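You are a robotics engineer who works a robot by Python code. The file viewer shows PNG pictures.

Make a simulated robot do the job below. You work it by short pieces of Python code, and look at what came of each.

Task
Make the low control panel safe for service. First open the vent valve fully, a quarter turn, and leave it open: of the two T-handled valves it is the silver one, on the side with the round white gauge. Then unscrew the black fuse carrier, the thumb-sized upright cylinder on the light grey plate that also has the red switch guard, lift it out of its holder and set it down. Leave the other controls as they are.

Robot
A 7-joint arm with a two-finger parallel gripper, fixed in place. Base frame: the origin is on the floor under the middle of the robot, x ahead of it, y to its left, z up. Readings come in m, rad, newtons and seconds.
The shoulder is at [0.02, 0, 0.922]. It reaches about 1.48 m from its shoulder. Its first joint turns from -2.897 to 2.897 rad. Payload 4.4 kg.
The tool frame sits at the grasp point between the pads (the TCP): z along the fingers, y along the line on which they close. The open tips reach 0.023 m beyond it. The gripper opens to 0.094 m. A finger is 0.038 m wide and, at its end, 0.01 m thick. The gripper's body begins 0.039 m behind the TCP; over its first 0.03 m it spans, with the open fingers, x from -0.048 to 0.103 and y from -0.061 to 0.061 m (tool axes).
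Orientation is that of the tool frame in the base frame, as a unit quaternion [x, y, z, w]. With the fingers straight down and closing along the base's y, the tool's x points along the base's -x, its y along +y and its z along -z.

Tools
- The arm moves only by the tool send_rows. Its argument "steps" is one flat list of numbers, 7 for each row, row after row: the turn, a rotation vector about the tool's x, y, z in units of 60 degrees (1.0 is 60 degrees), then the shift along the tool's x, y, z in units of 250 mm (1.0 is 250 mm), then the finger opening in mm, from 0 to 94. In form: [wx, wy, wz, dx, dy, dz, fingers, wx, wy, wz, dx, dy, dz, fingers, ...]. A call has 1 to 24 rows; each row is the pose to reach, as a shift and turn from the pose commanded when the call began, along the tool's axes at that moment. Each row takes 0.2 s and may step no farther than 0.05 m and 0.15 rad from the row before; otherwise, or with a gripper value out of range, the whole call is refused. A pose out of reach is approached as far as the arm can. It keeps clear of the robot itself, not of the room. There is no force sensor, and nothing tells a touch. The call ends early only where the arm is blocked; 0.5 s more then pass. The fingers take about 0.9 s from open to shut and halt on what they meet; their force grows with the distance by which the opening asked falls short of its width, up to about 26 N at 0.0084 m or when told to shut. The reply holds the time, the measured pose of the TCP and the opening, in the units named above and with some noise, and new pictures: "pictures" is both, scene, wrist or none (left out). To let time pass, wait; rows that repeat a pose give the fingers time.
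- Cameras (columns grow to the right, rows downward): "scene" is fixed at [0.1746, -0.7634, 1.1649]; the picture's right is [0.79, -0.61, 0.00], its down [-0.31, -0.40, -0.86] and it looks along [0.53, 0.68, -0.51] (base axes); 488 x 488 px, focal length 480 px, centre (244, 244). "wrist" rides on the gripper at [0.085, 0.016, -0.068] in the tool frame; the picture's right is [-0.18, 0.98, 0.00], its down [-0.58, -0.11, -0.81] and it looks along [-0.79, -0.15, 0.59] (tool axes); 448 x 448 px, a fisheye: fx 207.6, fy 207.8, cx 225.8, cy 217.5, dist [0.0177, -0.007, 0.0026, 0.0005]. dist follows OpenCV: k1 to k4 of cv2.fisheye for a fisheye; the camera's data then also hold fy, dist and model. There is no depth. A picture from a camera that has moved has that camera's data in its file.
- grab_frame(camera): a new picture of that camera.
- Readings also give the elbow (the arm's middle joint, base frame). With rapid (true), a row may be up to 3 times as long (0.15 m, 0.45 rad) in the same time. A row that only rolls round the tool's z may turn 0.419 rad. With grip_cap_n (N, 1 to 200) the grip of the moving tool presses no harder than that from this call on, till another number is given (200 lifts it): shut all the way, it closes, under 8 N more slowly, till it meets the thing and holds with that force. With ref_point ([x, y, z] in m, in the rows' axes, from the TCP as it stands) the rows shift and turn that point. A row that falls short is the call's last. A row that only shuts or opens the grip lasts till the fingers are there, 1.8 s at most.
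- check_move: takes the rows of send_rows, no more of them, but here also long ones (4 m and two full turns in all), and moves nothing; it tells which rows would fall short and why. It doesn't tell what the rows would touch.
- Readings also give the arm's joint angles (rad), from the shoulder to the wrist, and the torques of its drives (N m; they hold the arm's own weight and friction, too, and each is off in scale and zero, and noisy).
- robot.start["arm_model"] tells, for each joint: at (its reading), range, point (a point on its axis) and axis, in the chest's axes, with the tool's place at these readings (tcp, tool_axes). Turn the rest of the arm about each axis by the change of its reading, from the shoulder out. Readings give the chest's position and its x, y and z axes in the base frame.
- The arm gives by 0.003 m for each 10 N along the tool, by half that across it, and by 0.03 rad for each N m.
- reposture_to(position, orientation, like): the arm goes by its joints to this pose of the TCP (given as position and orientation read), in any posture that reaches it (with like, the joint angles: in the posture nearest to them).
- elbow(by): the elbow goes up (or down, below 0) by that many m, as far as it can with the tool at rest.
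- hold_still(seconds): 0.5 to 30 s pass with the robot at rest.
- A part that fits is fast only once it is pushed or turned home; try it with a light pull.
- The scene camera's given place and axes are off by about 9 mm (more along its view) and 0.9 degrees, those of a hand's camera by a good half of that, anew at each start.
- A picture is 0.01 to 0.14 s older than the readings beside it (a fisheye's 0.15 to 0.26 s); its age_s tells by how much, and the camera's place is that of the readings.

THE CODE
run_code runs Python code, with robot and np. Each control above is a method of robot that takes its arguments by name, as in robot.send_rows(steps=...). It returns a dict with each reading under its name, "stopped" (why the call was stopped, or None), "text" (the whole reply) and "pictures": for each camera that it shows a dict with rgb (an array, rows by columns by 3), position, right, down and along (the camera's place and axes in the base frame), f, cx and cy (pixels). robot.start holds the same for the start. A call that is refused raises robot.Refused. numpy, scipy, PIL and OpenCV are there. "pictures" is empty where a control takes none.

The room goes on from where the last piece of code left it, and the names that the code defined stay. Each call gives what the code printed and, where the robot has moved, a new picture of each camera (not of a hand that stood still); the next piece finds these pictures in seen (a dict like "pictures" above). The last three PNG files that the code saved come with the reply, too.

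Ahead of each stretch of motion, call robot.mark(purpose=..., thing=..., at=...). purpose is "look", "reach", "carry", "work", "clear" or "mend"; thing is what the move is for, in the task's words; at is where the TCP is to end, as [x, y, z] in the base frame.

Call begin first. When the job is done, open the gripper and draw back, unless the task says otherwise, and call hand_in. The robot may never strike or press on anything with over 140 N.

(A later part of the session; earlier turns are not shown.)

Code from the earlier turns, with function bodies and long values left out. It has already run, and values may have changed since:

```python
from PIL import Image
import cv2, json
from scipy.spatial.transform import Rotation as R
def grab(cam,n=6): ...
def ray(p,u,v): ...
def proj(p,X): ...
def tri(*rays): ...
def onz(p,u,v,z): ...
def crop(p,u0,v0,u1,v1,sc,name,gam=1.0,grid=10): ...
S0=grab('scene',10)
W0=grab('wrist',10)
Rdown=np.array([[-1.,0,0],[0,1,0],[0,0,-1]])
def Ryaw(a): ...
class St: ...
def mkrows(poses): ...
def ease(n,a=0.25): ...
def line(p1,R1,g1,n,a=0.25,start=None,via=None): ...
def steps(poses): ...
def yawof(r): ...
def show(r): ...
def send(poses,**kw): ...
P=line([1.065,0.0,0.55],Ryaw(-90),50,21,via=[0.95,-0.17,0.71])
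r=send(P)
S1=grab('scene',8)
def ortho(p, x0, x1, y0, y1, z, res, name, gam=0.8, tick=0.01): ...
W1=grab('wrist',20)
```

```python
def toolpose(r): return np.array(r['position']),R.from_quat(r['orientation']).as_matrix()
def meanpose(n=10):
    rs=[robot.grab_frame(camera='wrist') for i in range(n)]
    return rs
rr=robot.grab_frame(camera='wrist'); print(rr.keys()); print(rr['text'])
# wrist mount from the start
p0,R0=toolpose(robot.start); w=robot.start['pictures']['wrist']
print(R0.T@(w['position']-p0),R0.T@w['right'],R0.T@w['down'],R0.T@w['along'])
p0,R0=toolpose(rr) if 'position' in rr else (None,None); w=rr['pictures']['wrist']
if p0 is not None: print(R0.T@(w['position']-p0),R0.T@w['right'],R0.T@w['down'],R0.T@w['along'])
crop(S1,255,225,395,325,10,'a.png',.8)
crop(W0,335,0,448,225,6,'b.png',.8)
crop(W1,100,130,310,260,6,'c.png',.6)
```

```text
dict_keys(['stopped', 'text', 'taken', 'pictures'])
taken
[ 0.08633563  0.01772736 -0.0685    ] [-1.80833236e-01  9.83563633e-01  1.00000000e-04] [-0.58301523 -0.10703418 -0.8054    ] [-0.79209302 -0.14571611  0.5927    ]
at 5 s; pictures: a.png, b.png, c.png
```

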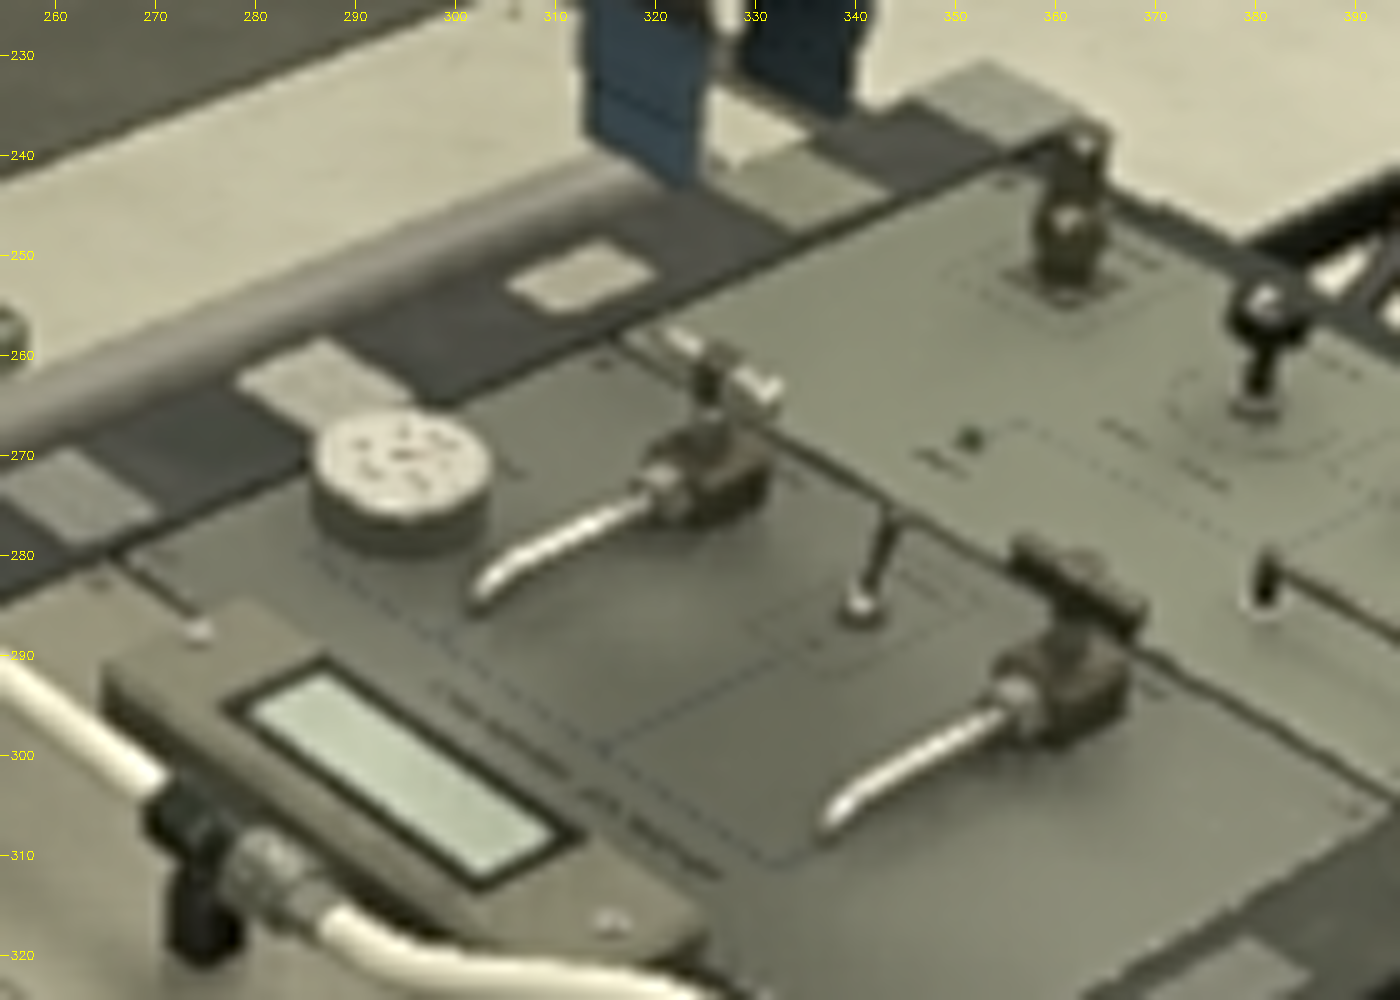

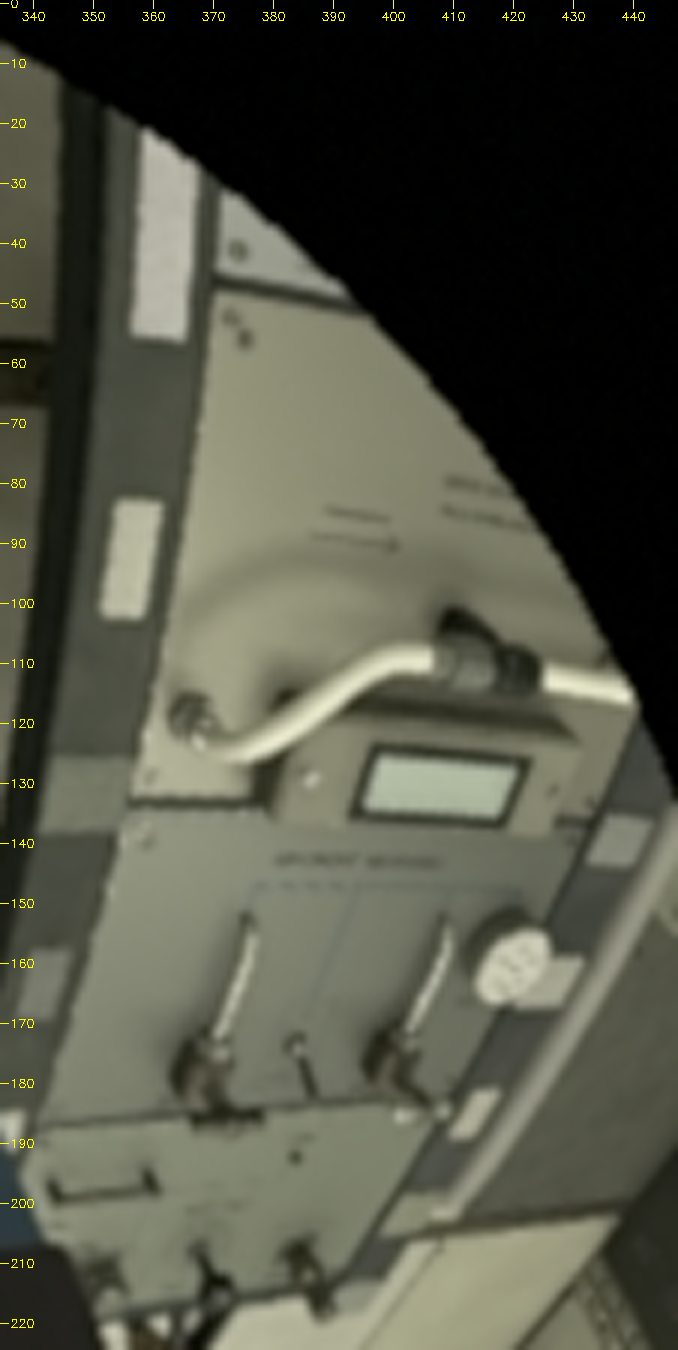

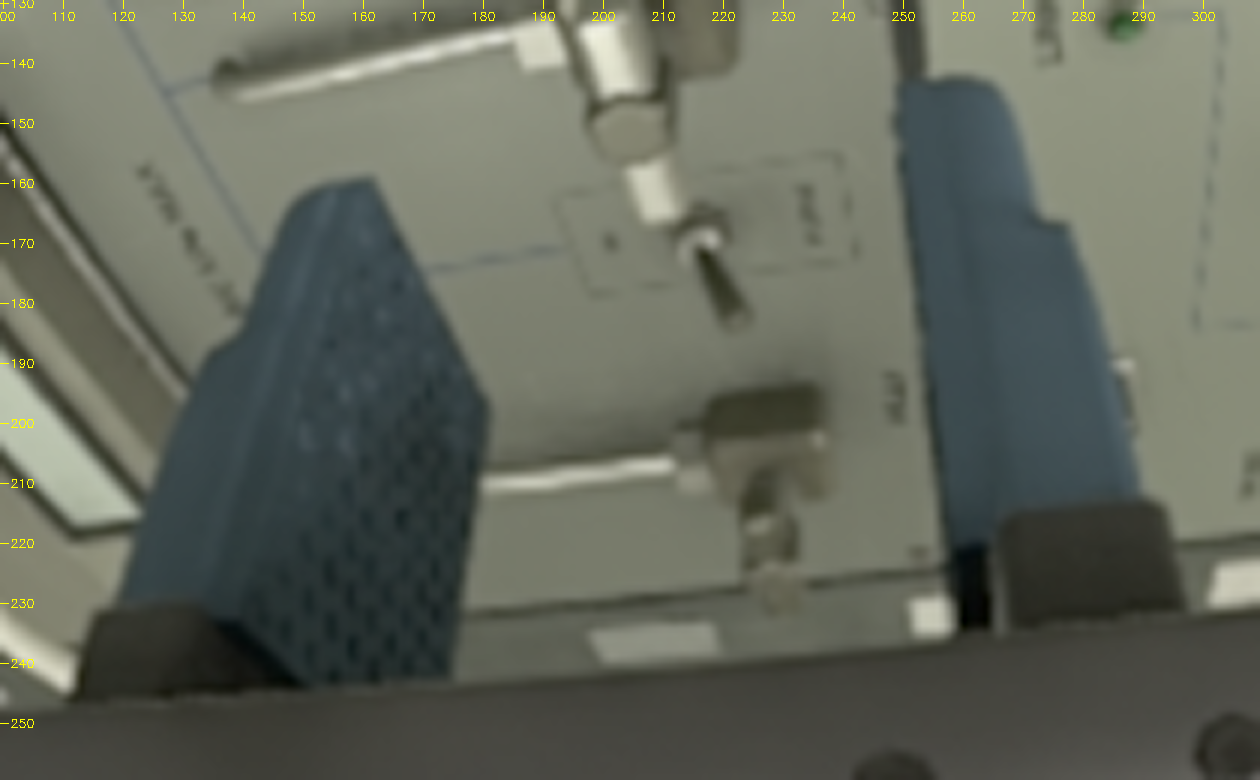

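```python
from scipy.optimize import least_squares
def camR(p): 
    M=np.stack([p['right'],p['down'],p['along']],1); U,_,V=np.linalg.svd(M); return U@V
# nominal mount
Rm0=Rdown.T@camR(W0); tm0=Rdown.T@(W0['position']-np.array([0.7229,-0.5147,0.7401]))
print(tm0,Rm0.T)
def tool_of(p):
    Rt=camR(p)@Rm0.T; return p['position']-Rt@tm0,Rt
print(tool_of(W1)[0],R.from_matrix(tool_of(W1)[1]@Rdown.T).as_euler('zyx',degrees=True))
for w,P_ in((.0498,W1),(.094,W0)):
    pt,Rt=tool_of(P_)
    print(proj(P_,np.array([pt+Rt@np.array([x,y*w/2,.023]) for x in(.019,-.019) for y in(-1,1)])).round(1).tolist())
pt,Rt=tool_of(W1)
print(proj(S1,np.array([pt+Rt@np.array([x,y,.023]) for x in(.019,-.019) for y in(-.035,-.025,.025,.035)])).round(1).tolist())
crop(W0,70,125,360,260,5,'a.png',.6)
crop(S1,300,205,350,250,20,'b.png',.6,grid=5)
```

```text
[ 0.0859  0.0172 -0.0692] [[-1.82779666e-01  9.83153892e-01  1.36837762e-04]
 [-5.82768758e-01 -1.08231347e-01 -8.05398380e-01]
 [-7.91815741e-01 -1.47290191e-01  5.92733862e-01]]
[1.06234658 0.00212034 0.54823833] [-89.7570556    0.09756347  -0.33879041]
[[174.8, 163.7], [262.7, 150.1], [194.0, 205.2], [265.9, 196.6]]
[[141.8, 170.7], [302.5, 146.3], [165.5, 209.0], [298.1, 193.1]]
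[[313.8, 234.6], [316.4, 233.5], [329.0, 228.1], [331.5, 227.1], [324.0, 240.0], [326.6, 238.8], [339.2, 233.2], [341.7, 232.2]]
at 5 s; pictures: a.png, b.png
```

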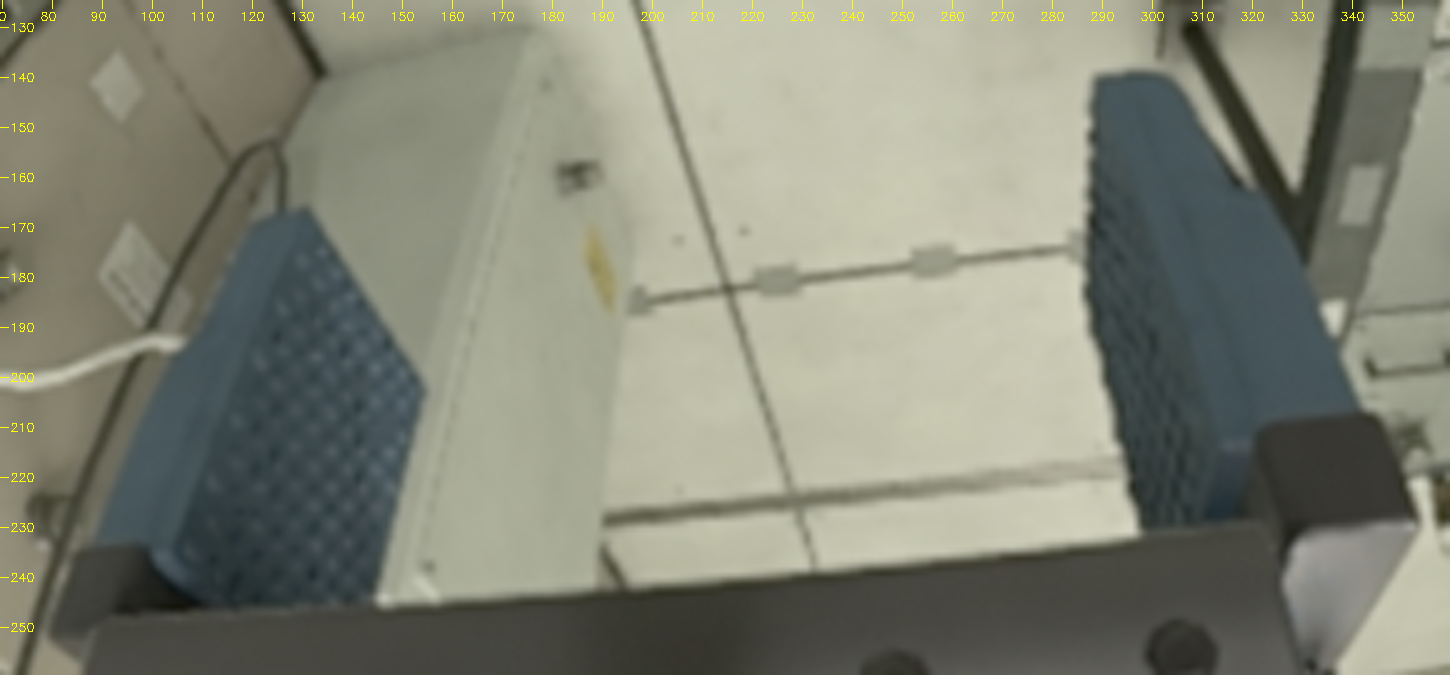

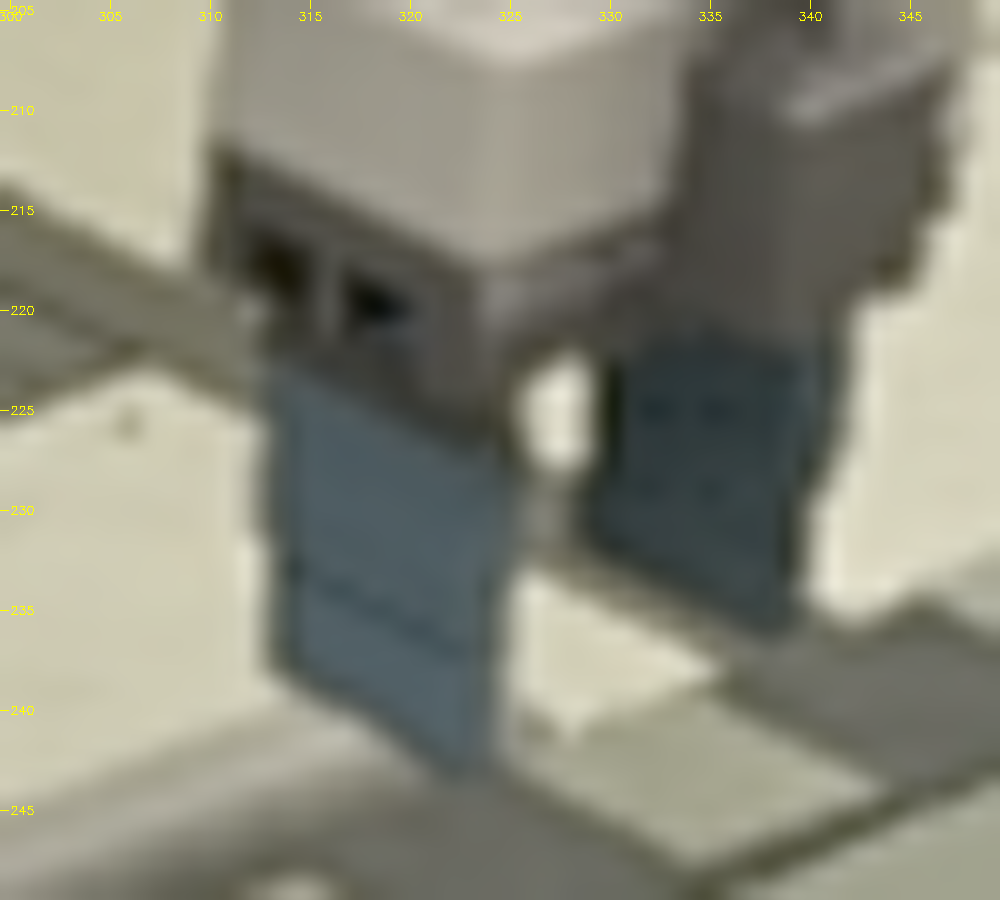

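```python
tmN=np.array([0.085,0.016,-0.068])
views={'W0':dict(p=W0,read=robot.start),'W1':dict(p=W1,read=r)}
def viewpose(v):
    Rt=camR(v['p'])@Rm0.T; pc=v['p']['position']-Rt@tmN
    pr,Rr=toolpose(v['read'])
    return (pc+pr)/2,R.from_matrix(np.stack([Rt,Rr])).mean().as_matrix()
obs={ # name: (plane-group, {view:uv})
'tA1':('f',{'S':(310.3,256),'W1':(226,31.5),'W0':(413.7,181.3)}),
'tA2':('f',{'S':(320,251.7),'W1':(273.5,26.5),'W0':(409.3,189.3)}),
'tB1':('f',{'S':(277.8,262.7),'W1':(108.5,35),'W0':(431.7,159)}),
'tB2':('f',{'S':(286.8,258.2),'W1':(143,20.5),'W0':(427.5,167.3)}),
'tB3':('f',{'S':(296,264.3),'W1':(155.8,58),'W0':(420,167.5)}),
'tC1':('f',{'S':(262,269.3),'W1':(63,64),'W0':(439.5,144)}),
'tC2':('f',{'S':(270.3,275.7),'W1':(77.7,92),'W0':(432.3,143.5)}),
'tC3':('f',{'S':(262.5,279.3),'W1':(61.3,103),'W0':(435.7,135.5)}),
'tR1':('f',{'S':(369,324),'W1':(197.7,234.5),'W0':(346,157.5)}),
'tR2':('f',{'S':(379.5,318),'W1':(218.5,233),'W0':(343,169)}),
'tR3':('f',{'S':(385.5,322),'W1':(219.5,238.5),'W0':(338.3,169.3)}),
'tR4':('f',{'S':(375,328.3),'W1':(200,240),'W0':(341,157.5)}),
'gauge':(None,{'S':(294.8,270),'W1':(126.3,108.7),'W0':(420,160.5)}),
'dA':(None,{'S':(279.3,295.5),'W1':(82.3,183.6),'W0':(420.8,127)}),
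'dB':(None,{'S':(286.5,291.7),'W1':(92.3,180),'W0':(417.6,135.8)}),
'dD':(None,{'S':(302.5,312.2),'W1':(111.5,217.3),'W0':(397.6,125)}),
'dsc':(None,{'S':(274.5,287.3),'W1':(73,164.3),'W0':(426.5,131)}),
'sc1':('p',{'S':(314.8,260.7),'W1':(224.8,55.5)}),
'sc2':('p',{'S':(355,242.5),'W1':(396.8,58.7)}),
'lamp':(None,{'S':(351.5,268.5),'W0':(383.7,192.3),'W1':(286.7,133)}),
'tog':(None,{'S':(340.5,285.5),'W0':(384,173.7),'W1':(216,169.5)}),
'togtip':(None,{'S':(343.5,276.5),'W0':(386.5,182),'W1':(222.3,182.5)}),
'dc':('p',{'S':(356.5,266.7),'W1':(303.2,131)}),
'bT':('p',{'S':(299,288.5),'W1':(127.3,145),'W0':(409.5,147.3)}),
'hub':(None,{'S':(326.5,259.7),'W1':(204.6,151.8)}),
'hub2':(None,{'S':(362.7,280.8),'W1':(229,228)}),
}
fing=[('W1',.0498,1,-1,(161.7,159.2)),('W1',.0498,-1,-1,(181,197)),('W1',.0498,1,1,(249.6,143)),
      ('W0',.094,1,-1,(131,166)),('W0',.094,-1,-1,(155,202)),('W0',.094,1,1,(288.3,139.5)),('W0',.094,-1,1,(286.5,186))]
sfing=[('W1',(.019,-.035,.023),(313,238)),('W1',(-.019,-.035,.023),(322.3,243.3)),('W1',(.019,.025,.023),(328.5,231.5)),('W1',(-.019,.025,.023),(338.3,236.7))]
def mkcam(base,pos,M):
    c=dict(base); c['position']=pos; c['right'],c['down'],c['along']=M[:,0],M[:,1],M[:,2]; return c
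def bundle(verbose=True):
    vn=list(views); names=list(obs); VP={k:viewpose(views[k]) for k in vn}
    def unpack(x):
        cams={'S':mkcam(S0,S0['position']+x[0:3],R.from_rotvec(x[3:6]).as_matrix()@camR(S0))}; T={}
        tm=tmN+x[6:9]; Rm=R.from_rotvec(x[9:12]).as_matrix()@Rm0
        for i,k in enumerate(vn):
            e=x[16+6*i:22+6*i]; pt=VP[k][0]+e[:3]; Rt=R.from_rotvec(e[3:]).as_matrix()@VP[k][1]; T[k]=(pt,Rt)
            cams[k]=mkcam(views[k]['p'],pt+Rt@tm,Rt@Rm)
        return cams,T,x[16+6*len(vn):].reshape(-1,3),tm,Rm
    def res(x):
        cams,T,X,_,_=unpack(x); o=[x[0:3]/.007,x[3:6]/.011,x[6:9]/.004,x[9:12]/.006,[(x[14]-.019)/.001,(x[15]-.023)/.001,(x[12]-x[13])/.004]]
        for i in range(len(vn)): o+= [x[16+6*i:19+6*i]/.0006,x[19+6*i:22+6*i]/.002]
        for n,Xi in zip(names,X):
            g,d=obs[n]
            if g: o.append([(Xi[2]-x[12 if g=='p' else 13])/.0005])
            for k,uv in d.items(): o.append((proj(cams[k],Xi)[0]-uv)/.5)
        for k,w,sx,sy,uv in fing:
            o.append((proj(cams[k],T[k][0]+T[k][1]@np.array([sx*x[14],sy*w/2,x[15]]))[0]-uv)/(1. if not(sx<0 and sy>0) else 3))
        for k,q,uv in sfing: o.append((proj(cams['S'],T[k][0]+T[k][1]@np.array(q))[0]-uv)/.6)
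        return np.concatenate(o)
    x0=np.zeros(16+6*len(vn)); x0[12:16]=[.405,.403,.019,.023]
    c0=unpack(np.concatenate([x0,np.zeros(3)]))[0]
    X0=[tri(*[ray(c0[k],*uv) for k,uv in obs[n][1].items()])[0] for n in names]
    s=least_squares(res,np.concatenate([x0,np.ravel(X0)]),loss='soft_l1',x_scale=.001)
    cams,T,X,tm,Rm=unpack(s.x); cov=np.linalg.inv(s.jac.T@s.jac); sd=np.sqrt(np.diag(cov))
    print('cost',s.cost,'scene',s.x[:6].round(4),'wrist',s.x[6:12].round(4),'sd',sd[6:12].round(4),'planes',s.x[12:16].round(4))
    for i,n in enumerate(names):
        if verbose is True or n in verbose: print(n,X[i].round(4),sd[16+6*len(vn):].reshape(-1,3)[i].round(4),{k:(proj(cams[k],X[i])[0]-uv).round(1).tolist() for k,uv in obs[n][1].items()})
    for k,w,sx,sy,uv in fing: print(k,sx,sy,(proj(cams[k],T[k][0]+T[k][1]@np.array([sx*s.x[14],sy*w/2,s.x[15]]))[0]-uv).round(1),end='; ')
    print()
    return cams,T,dict(zip(names,X)),tm,Rm,s.x
cams,T,XX,tm,Rm,xs=bundle()
```

```text
cost 25.652214284952965 scene [ 0.0004  0.0022 -0.0029 -0.0021 -0.0144  0.0011] wrist [-0.002   0.0088 -0.0046  0.0026 -0.0104 -0.0003] sd [0.0008 0.0005 0.001  0.0024 0.0032 0.0025] planes [0.418  0.4218 0.0181 0.0224]
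tA1 [1.0859 0.073  0.4218] [0.0009 0.001  0.0013] {'S': [0.2, -0.0], 'W1': [-0.0, -0.0], 'W0': [0.1, -0.0]}
tA2 [1.1262 0.073  0.4219] [0.001  0.001  0.0013] {'S': [0.0, 0.1], 'W1': [-0.0, -0.0], 'W0': [-0.2, -0.1]}
tB1 [0.9849 0.1045 0.4216] [0.0011 0.0011 0.0013] {'S': [0.1, -0.4], 'W1': [-0.0, 0.1], 'W0': [0.2, 0.0]}
tB2 [1.0204 0.1037 0.4219] [0.001  0.0011 0.0013] {'S': [0.3, 0.3], 'W1': [-0.1, -0.1], 'W0': [-0.1, -0.1]}
tB3 [1.0201 0.0646 0.4218] [0.001  0.001  0.0013] {'S': [0.2, -0.0], 'W1': [-0.0, -0.0], 'W0': [0.0, -0.3]}
tC1 [0.9234 0.103  0.4219] [0.0013 0.0012 0.0013] {'S': [-0.1, 0.1], 'W1': [-0.0, -0.0], 'W0': [-0.2, -0.1]}
tC2 [0.9231 0.0655 0.4217] [0.0013 0.0011 0.0013] {'S': [0.2, -0.3], 'W1': [-0.1, 0.0], 'W0': [-0.2, -0.2]}
tC3 [0.8935 0.0643 0.4218] [0.0013 0.0012 0.0013] {'S': [0.1, -0.2], 'W1': [0.0, -0.0], 'W0': [-0.1, -0.3]}
tR1 [ 0.9749 -0.2375  0.4216] [0.0012 0.0016 0.0013] {'S': [-0.1, 0.3], 'W1': [0.1, 0.5], 'W0': [0.6, 0.2]}
tR2 [ 1.015  -0.2378  0.4216] [0.0012 0.0014 0.0013] {'S': [0.1, 0.0], 'W1': [-0.1, 0.2], 'W0': [0.3, 0.2]}
tR3 [ 1.0133 -0.256   0.422 ] [0.0012 0.0016 0.0013] {'S': [-0.3, -0.0], 'W1': [0.1, -0.2], 'W0': [-0.7, -0.1]}
tR4 [ 0.9737 -0.2559  0.4219] [0.0012 0.0015 0.0013] {'S': [-0.3, 0.1], 'W1': [-0.0, -0.2], 'W0': [-0.5, 0.3]}
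gauge [0.9785 0.0283 0.4367] [0.0011 0.001  0.0015] {'S': [-0.2, 0.2], 'W1': [0.1, 0.0], 'W0': [0.3, 0.1]}
dA [ 0.8595 -0.0439  0.4437] [0.0016 0.0015 0.0014] {'S': [0.6, 0.2], 'W1': [-0.9, -0.1], 'W0': [-0.4, 0.2]}
dB [ 0.8844 -0.0424  0.4449] [0.0013 0.0013 0.0014] {'S': [0.3, -0.1], 'W1': [0.0, -0.0], 'W0': [0.3, -0.3]}
dD [ 0.8587 -0.1266  0.4435] [0.0012 0.0014 0.0014] {'S': [-0.0, -0.0], 'W1': [0.1, 0.0], 'W0': [0.1, -0.1]}
dsc [ 0.8707 -0.0105  0.4428] [0.0016 0.0013 0.0016] {'S': [0.1, 1.1], 'W1': [-0.1, -0.0], 'W0': [0.3, 0.4]}
sc1 [1.0807 0.05   0.4181] [0.0009 0.001  0.0014] {'S': [-0.2, 0.2], 'W1': [0.0, 0.0]}
sc2 [1.2608 0.051  0.4181] [0.0017 0.0012 0.0014] {'S': [0.2, 0.0], 'W1': [-0.0, -0.1]}
lamp [ 1.1341 -0.0443  0.4193] [0.001  0.0011 0.0016] {'S': [-0.0, 0.1], 'W0': [0.1, 0.1], 'W1': [0.0, 0.0]}
tog [ 1.0439 -0.085   0.421 ] [0.001  0.0012 0.0015] {'S': [0.3, -0.0], 'W0': [-0.1, 0.2], 'W1': [-0.2, -0.1]}
togtip [ 1.0526 -0.0849  0.4465] [0.0009 0.0012 0.0014] {'S': [0.5, 0.0], 'W0': [0.2, -0.0], 'W1': [-0.1, -0.1]}
dc [ 1.1542 -0.0442  0.418 ] [0.0011 0.0012 0.0014] {'S': [-0.4, -0.0], 'W1': [0.1, 0.1]}
bT [ 0.9451 -0.0232  0.418 ] [0.0012 0.0012 0.0013] {'S': [-0.8, 0.0], 'W1': [0.2, 0.1], 'W0': [0.2, 0.2]}
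hub [ 1.0492 -0.0211  0.4692] [0.0009 0.0012 0.0016] {'S': [0.1, -0.0], 'W1': [-0.0, -0.0]}
hub2 [ 1.0495 -0.1489  0.4695] [0.001  0.0016 0.0015] {'S': [0.4, -0.2], 'W1': [-0.2, -0.1]}
W1 1 -1 [ 1.  -0.8]; W1 -1 -1 [1.7 0.9]; W1 1 1 [-1.5  0.7]; W0 1 -1 [ 0.5 -0.3]; W0 -1 -1 [ 0.1 -0. ]; W0 1 1 [-0.1  0. ]; W0 -1 1 [ 0.2 -0.7];
at 5 s; pictures: none, as the robot has not moved
```

```python
c=dict(cams['W1']); c['rgb']=W1['rgb']
ortho(c,1.02,1.08,-0.06,0.02,0.463,0.00008,'a.png')
im=ortho(c,1.065,1.10,-0.055,0.015,0.418,0.00007,'b.png',tick=1)
g=cv2.cvtColor(im,cv2.COLOR_RGB2GRAY)[::-1,::-1].astype(float)
lo,hi=np.percentile(g[g>90],[0.5,99.5]); Image.fromarray(np.clip((g-lo)/(hi-lo)*255,0,255).astype(np.uint8)).save('b.png')
c=dict(cams['S']); c['rgb']=S1['rgb']
ortho(c,0.45,1.35,-0.32,0.16,0.418,0.0008,'c.png',tick=.05)
```

```text
at 5 s; pictures: a.png, b.png, c.png
```

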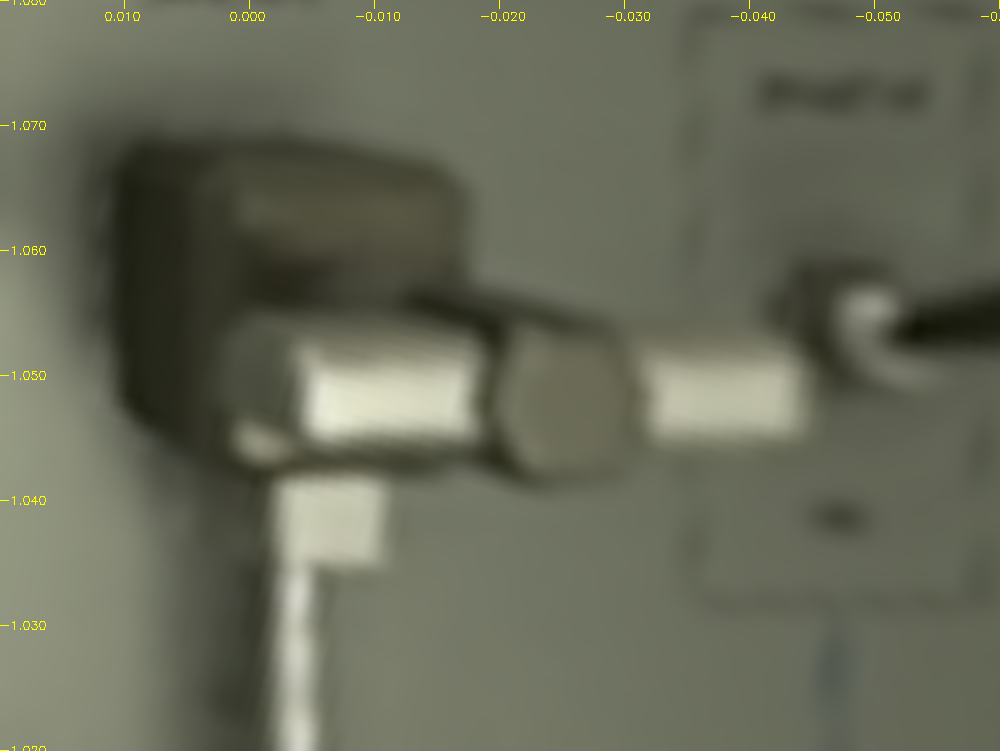

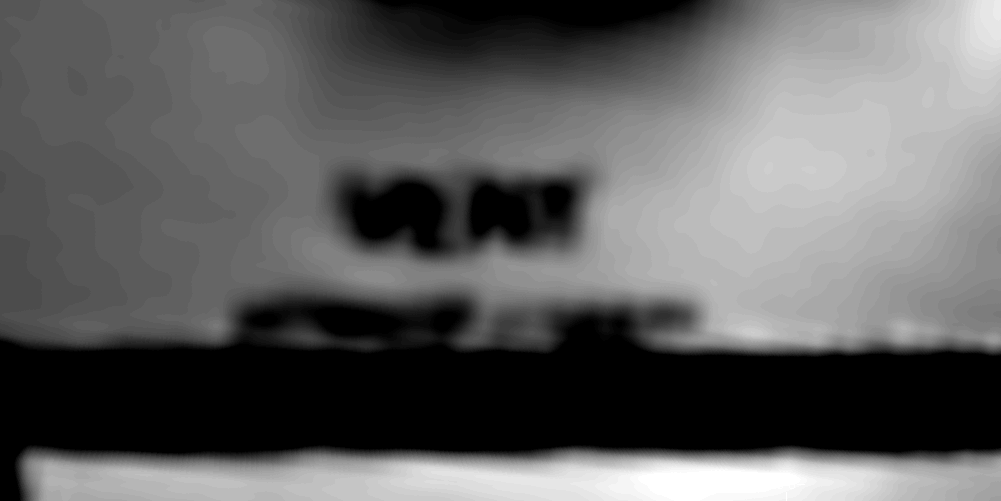

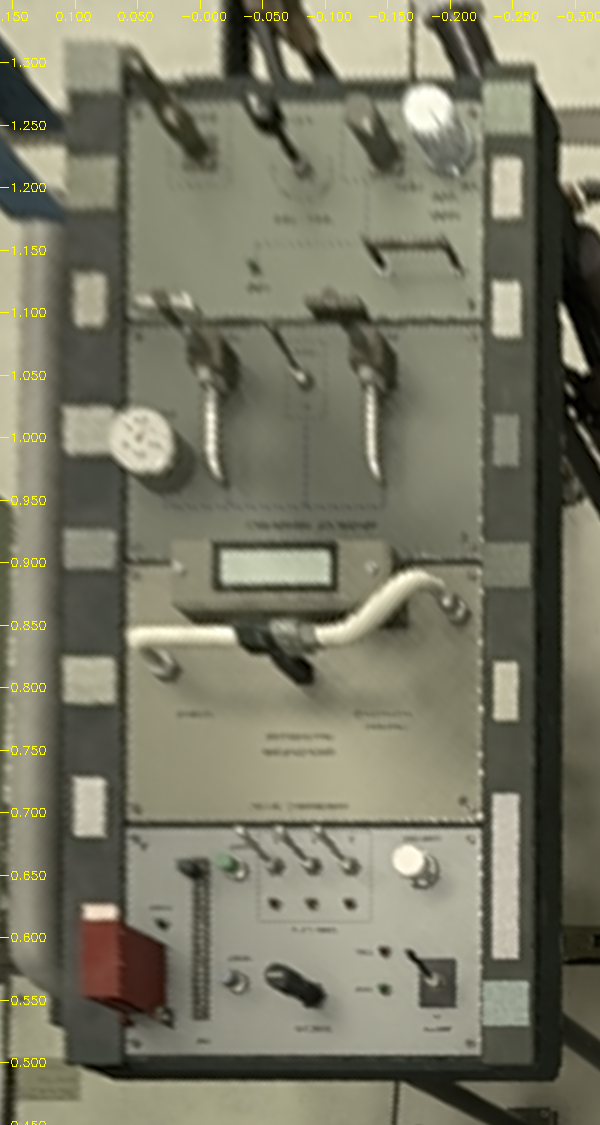

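```python
robot.mark(purpose="reach",thing="silver vent valve handle",at=[1.049,-0.0215,0.505])
r2=send(line([1.049,-0.0215,0.505],Ryaw(-90),36,5,via=[1.051,-0.02,0.535]))
W2=grab('wrist',15); S2=grab('scene',8)
crop(W2,150,90,300,230,8,'a.png',.7)
crop(W2,20,0,448,260,3,'b.png',.8,grid=20)
crop(S2,295,225,355,285,16,'c.png',.6,grid=5)
```

```text
t 6.8 pos [1.0478, -0.0226, 0.5047] yaw/tilt [-89.92   0.16  -0.16] grip 0.0358 stopped None
  q [0.021, 0.965, 0.347, 1.189, -0.005, 0.642, 1.555] tau [1.63, -83.11, -42.63, -16.5, 0.61, 0.25, 0.68]
at 7 s; pictures: scene, wrist, a.png, b.png, c.png
```

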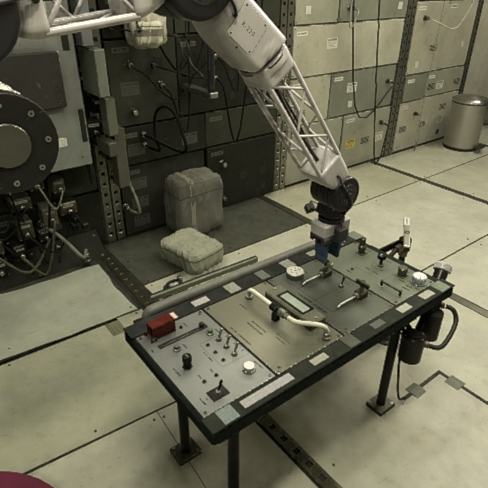

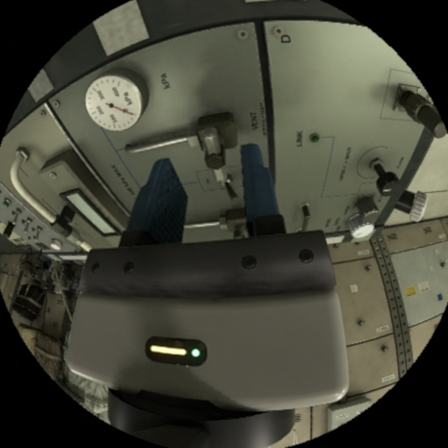

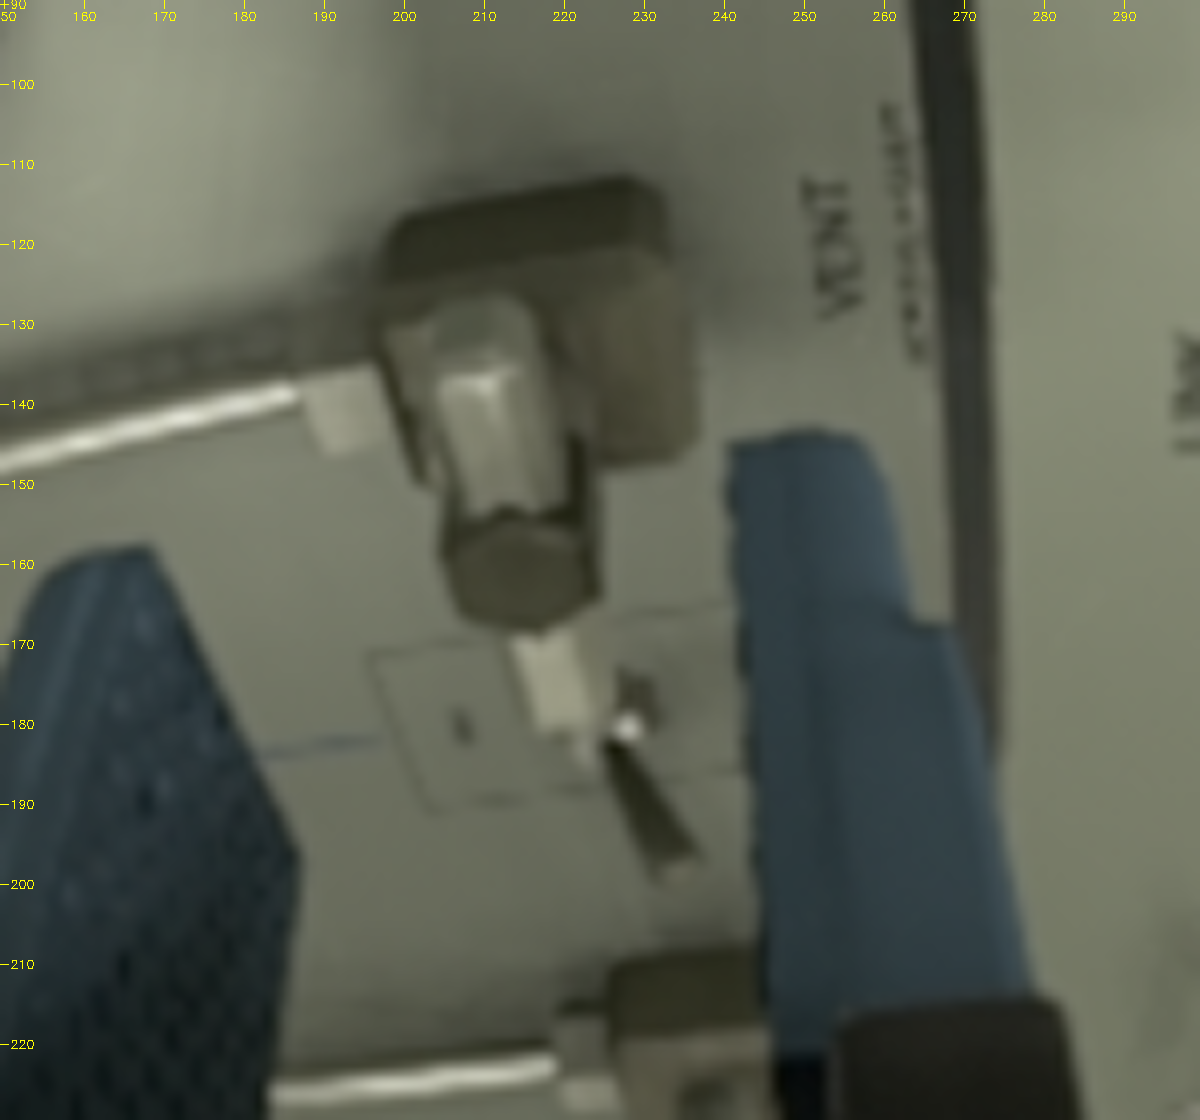

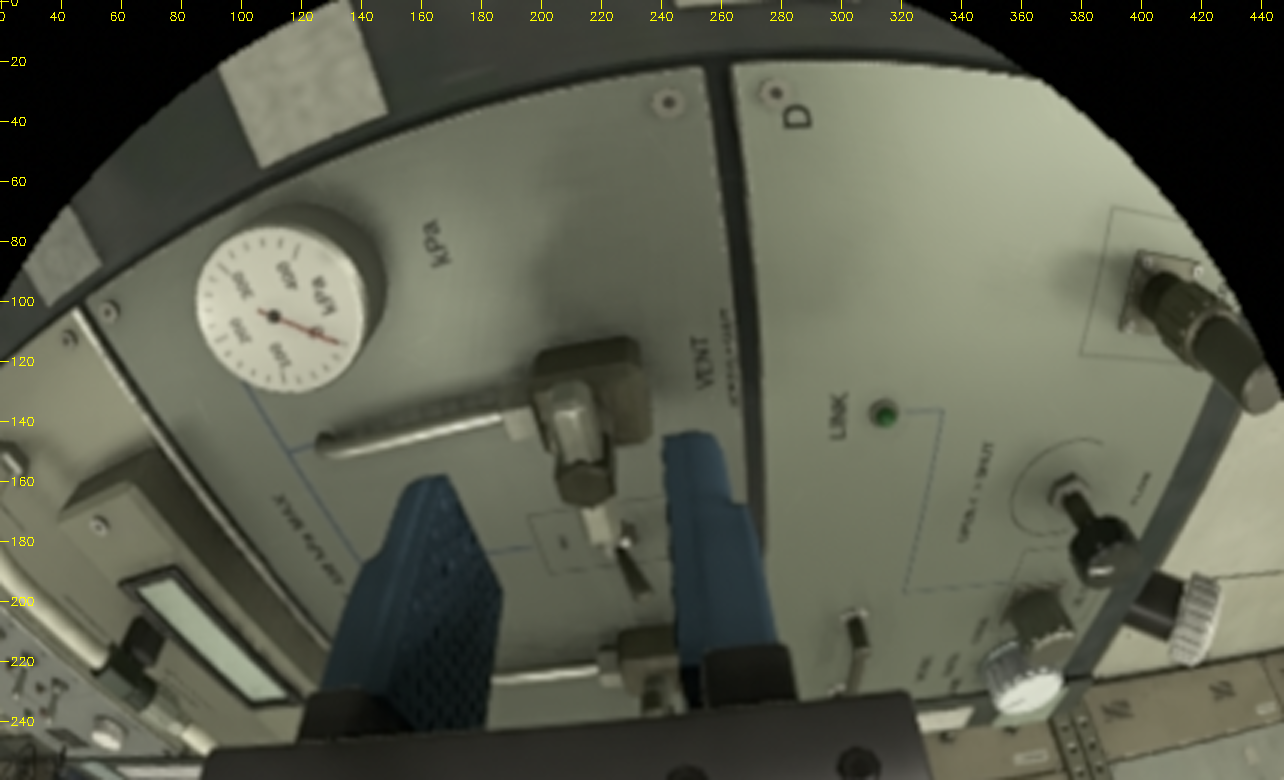

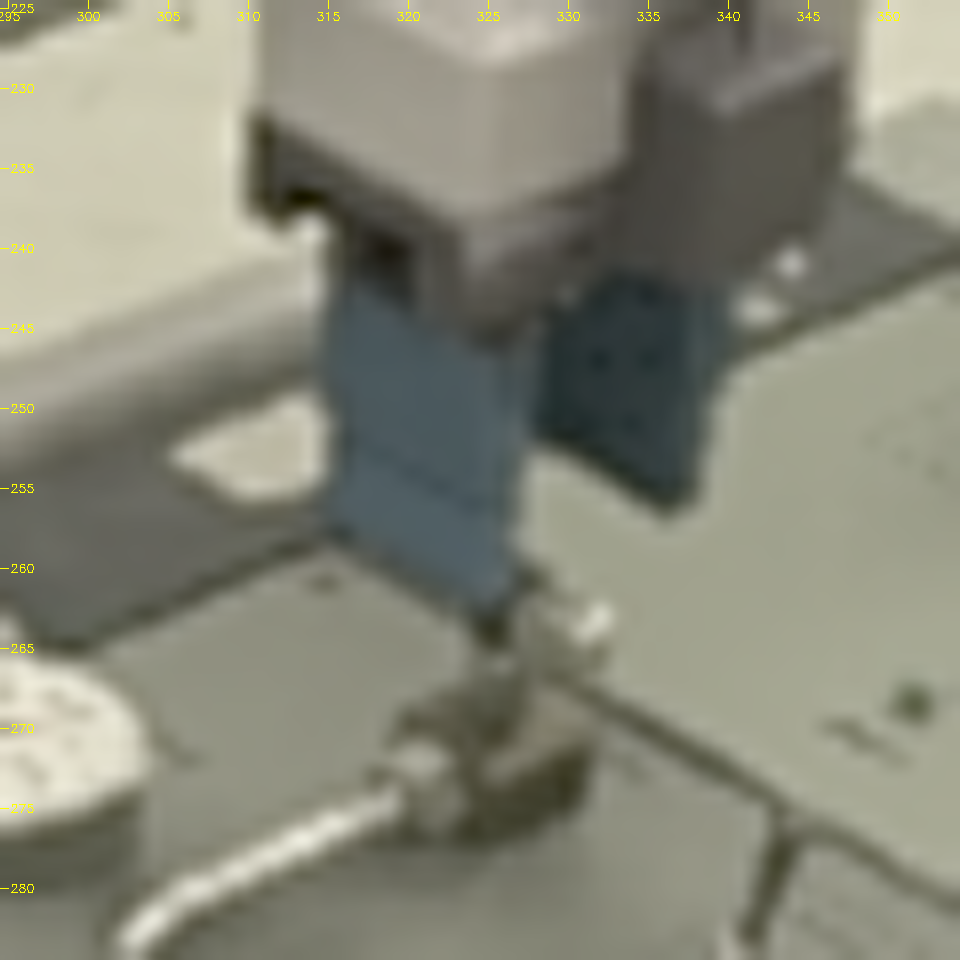

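```python
views['W2']=dict(p=W2,read=r2)
add={'hub':(214.5,161.2),'gauge':(111,105),'sc1':(242.3,33.7),'lamp':(314.7,137.3),'dc':(334,136.5),'bT':(116,150.5),'tB3':(148.7,37.5),'tC2':(53.7,88),'tC3':(35.3,101),'dsc':(53,174.7),'dA':(65.3,195.3),'dB':(75.7,192),'dD':(104,232.7)}
for k,v in add.items(): obs[k][1]['W2']=v
fing+=[('W2',.0358,1,-1,(168,157.7)),('W2',.0358,-1,-1,(187,196.5)),('W2',.0358,1,1,(240.3,144.7))]
sfing+=[('W2',(.019,-.028,.023),(315,258)),('W2',(-.019,.018,.023),(336.5,257))]
cams,T,XX,tm,Rm,xs=bundle(list(add))
print(T['W2'][0])
c=dict(cams['W2']); c['rgb']=W2['rgb']
ortho(c,1.02,1.08,-0.06,0.02,XX['hub'][2],0.00008,'a.png')
im=ortho(c,1.065,1.10,-0.055,0.015,0.418,0.00014,'b.png',tick=1)
g=cv2.cvtColor(im,cv2.COLOR_RGB2GRAY)[::-1,::-1].astype(float)
Image.fromarray(np.clip((g-50)/(130-50)*255,0,255).astype(np.uint8)).save('b.png')
```

```text
cost 52.343765161470685 scene [ 0.001   0.003  -0.0039 -0.0028 -0.0154  0.0011] wrist [-0.0021  0.009  -0.0047  0.0036 -0.011   0.0002] sd [0.0007 0.0005 0.001  0.0024 0.003  0.0026] planes [0.4189 0.4225 0.018  0.022 ]
tB3 [1.0198 0.0628 0.4226] [0.0008 0.0012 0.0012] {'S': [0.3, 0.0], 'W1': [-0.1, 0.5], 'W0': [-0.0, -0.3], 'W2': [0.0, -0.4]}
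tC2 [0.9228 0.0631 0.4225] [0.0012 0.0014 0.0011] {'S': [0.4, -0.2], 'W1': [0.1, 1.0], 'W0': [-0.3, -0.3], 'W2': [-0.2, -0.6]}
tC3 [0.8933 0.0631 0.4226] [0.0012 0.0013 0.0011] {'S': [-0.0, -0.2], 'W1': [-0.3, 0.0], 'W0': [-0.0, -0.3], 'W2': [0.4, -0.1]}
gauge [0.9785 0.0267 0.4372] [0.001  0.0012 0.0014] {'S': [-0.0, 0.2], 'W1': [0.2, 0.3], 'W0': [0.2, 0.1], 'W2': [-0.2, -0.2]}
dA [ 0.86   -0.0446  0.4437] [0.0013 0.0014 0.0013] {'S': [0.6, 0.3], 'W1': [-0.7, -0.7], 'W0': [-0.5, 0.2], 'W2': [-0.0, 0.3]}
dB [ 0.8844 -0.0428  0.4454] [0.0013 0.0014 0.0012] {'S': [0.2, -0.2], 'W1': [-0.3, -0.5], 'W0': [0.4, -0.4], 'W2': [0.5, 0.3]}
dD [ 0.8593 -0.1276  0.4438] [0.0012 0.0014 0.0012] {'S': [0.1, 0.0], 'W1': [0.5, -0.2], 'W0': [-0.0, 0.0], 'W2': [-0.7, 0.2]}
dsc [ 0.8708 -0.0117  0.4435] [0.0015 0.0013 0.0014] {'S': [0.1, 1.0], 'W1': [-0.1, 0.1], 'W0': [0.3, 0.4], 'W2': [0.1, -0.1]}
sc1 [1.0806 0.0487 0.4189] [0.0007 0.0012 0.0013] {'S': [-0.1, 0.1], 'W1': [0.2, 0.0], 'W2': [-0.1, -0.0]}
lamp [ 1.1338 -0.0453  0.4201] [0.0008 0.0013 0.0014] {'S': [-0.0, 0.1], 'W0': [0.1, 0.1], 'W1': [0.1, -0.0], 'W2': [-0.1, 0.0]}
dc [ 1.1539 -0.0458  0.4189] [0.0009 0.0013 0.0013] {'S': [-0.3, 0.0], 'W1': [0.2, 0.6], 'W2': [-0.1, -0.3]}
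bT [ 0.9452 -0.0242  0.4188] [0.001  0.0012 0.0012] {'S': [-0.8, -0.1], 'W1': [0.1, 0.1], 'W0': [0.2, 0.2], 'W2': [0.1, 0.1]}
hub [ 1.0491 -0.022   0.4695] [0.0007 0.0014 0.0014] {'S': [0.1, 0.0], 'W1': [-0.1, -0.4], 'W2': [0.0, 0.2]}
W1 1 -1 [ 0.7 -0.7]; W1 -1 -1 [1.5 0.9]; W1 1 1 [-1.6  0.8]; W0 1 -1 [ 0.3 -0.2]; W0 -1 -1 [-0.1 -0. ]; W0 1 1 [-0.1  0.1]; W0 -1 1 [ 0.2 -0.7]; W2 1 -1 [ 5.4 -1.5]; W2 -1 -1 [4.9 0.1]; W2 1 1 [-5.1  0.8]; 
[ 1.04763782 -0.0208239   0.50459436]
at 7 s; pictures: a.png, b.png
```

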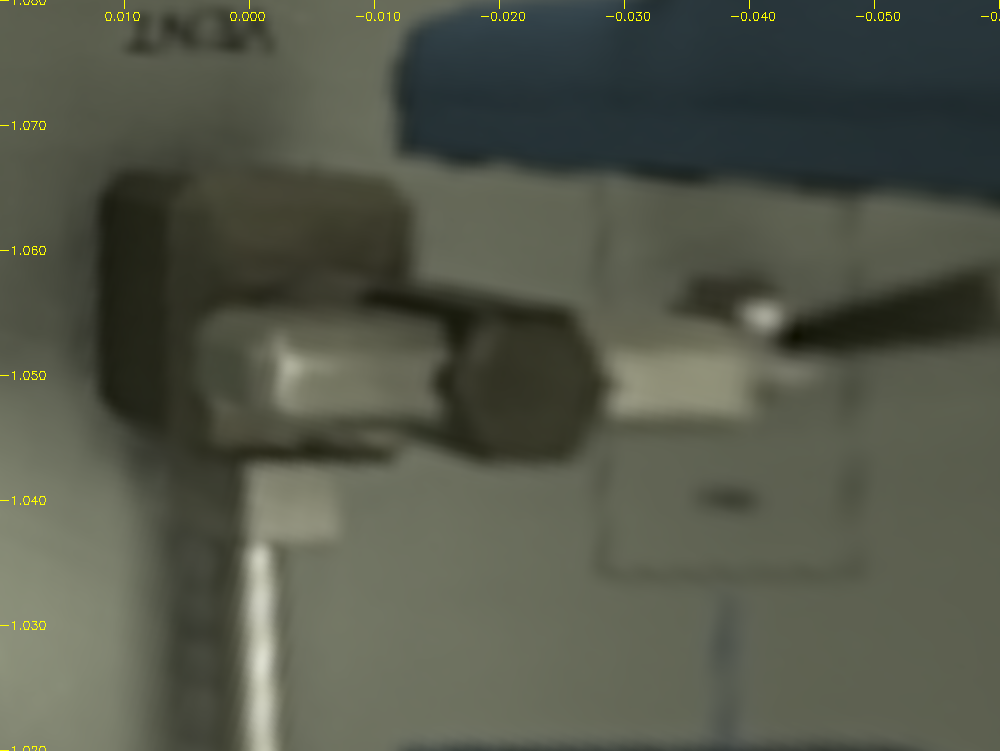

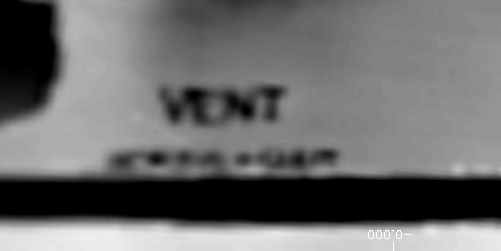

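```python
pv=np.array([1.0497,-0.0218,0.4705])
robot.mark(purpose="reach",thing="silver vent valve handle",at=pv.tolist())
P=line(pv,Ryaw(-90),36,4)
P+=[(pv,Ryaw(-90),0)]
r3=send(P)
W3=grab('wrist',6); S3=grab('scene',6)
crop(W3,140,110,300,250,7,'a.png',.6)
crop(S3,295,235,355,295,16,'c.png',.6,grid=5)
```

```text
t 9.3 pos [1.0503, -0.0227, 0.4708] yaw/tilt [-8.992e+01  8.000e-02 -8.000e-02] grip 0.015 stopped None
  q [0.023, 1.009, 0.353, 1.159, -0.005, 0.625, 1.553] tau [1.79, -83.04, -40.99, -14.48, 0.63, 1.09, 0.73]
at 9 s; pictures: scene, wrist, a.png, c.png
```

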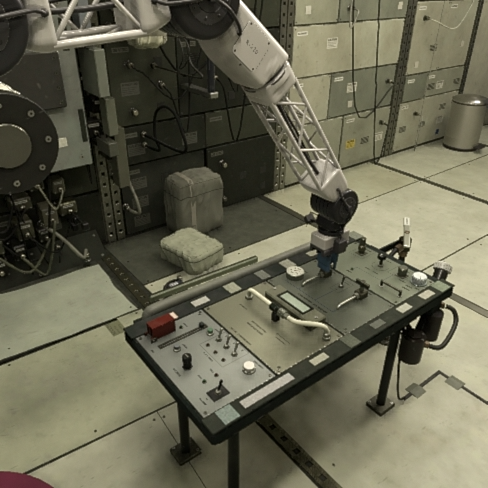

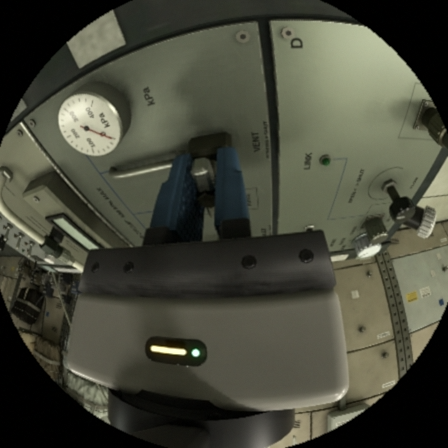

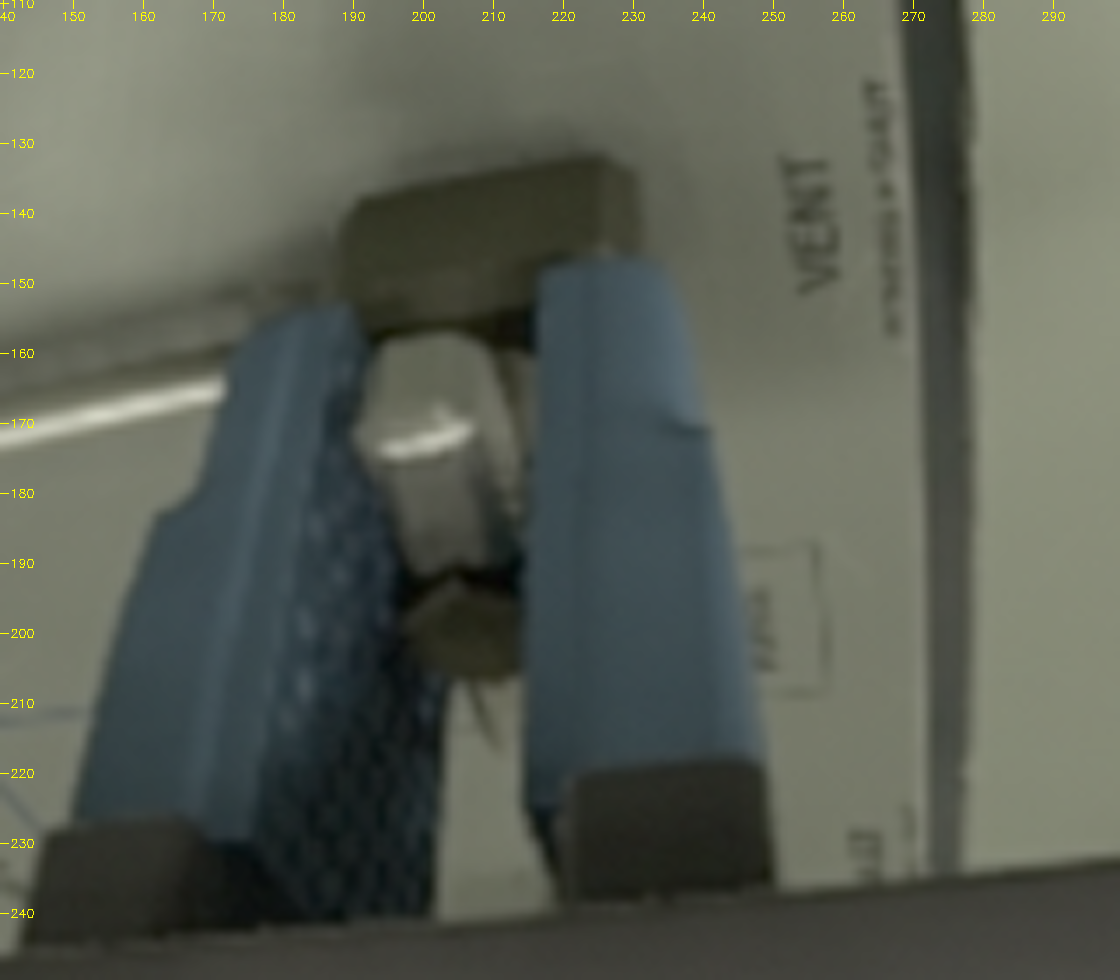

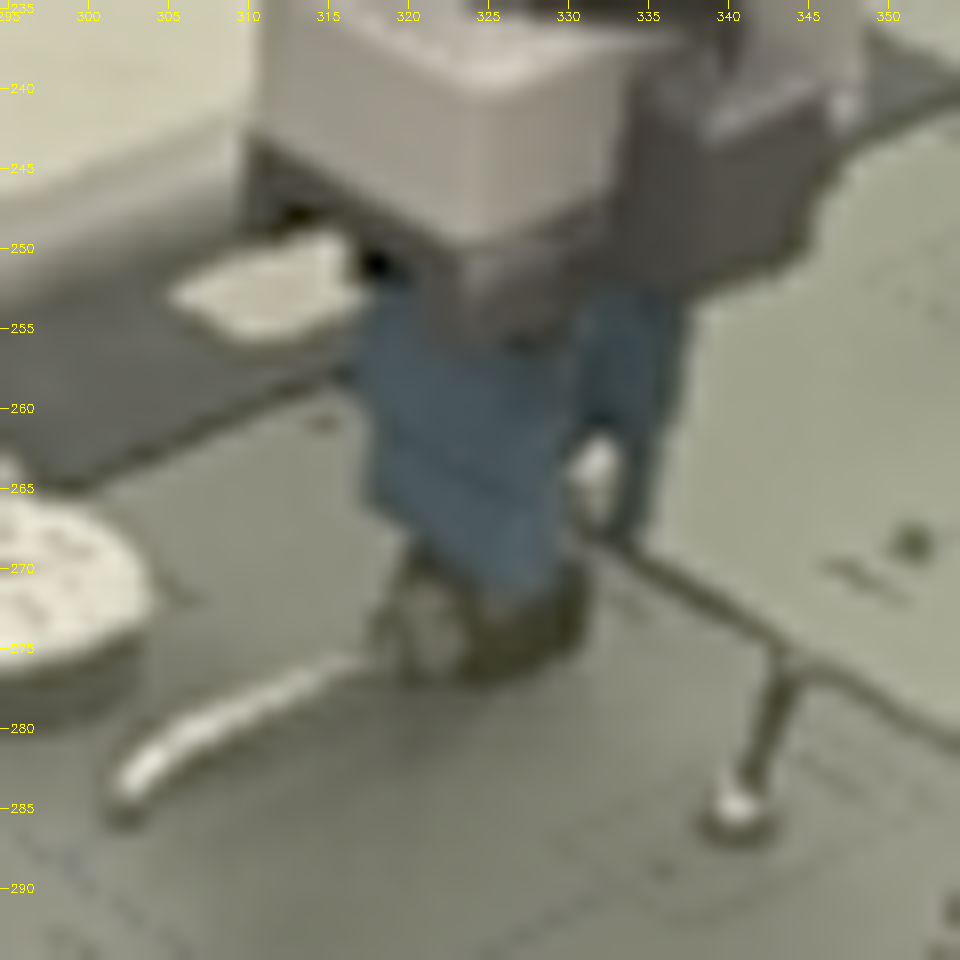

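```python
robot.mark(purpose="work",thing="silver vent valve handle",at=pv.tolist())
r4=send(line(pv,Ryaw(-68),0,4,a=0))
W4=grab('wrist',6); S4=grab('scene',6)
crop(W4,140,110,300,250,7,'a.png',.6)
crop(S4,295,235,355,295,16,'c.png',.6,grid=5)
```

```text
t 10.5 pos [1.0507, -0.0226, 0.4708] yaw/tilt [-6.849e+01 -3.000e-02 -1.600e-01] grip 0.015 stopped None
  q [0.021, 1.007, 0.356, 1.157, -0.005, 0.621, 1.178] tau [-0.47, -82.83, -40.6, -14.14, 0.74, 0.82, 0.83]
at 10 s; pictures: scene, wrist, a.png, c.png
```

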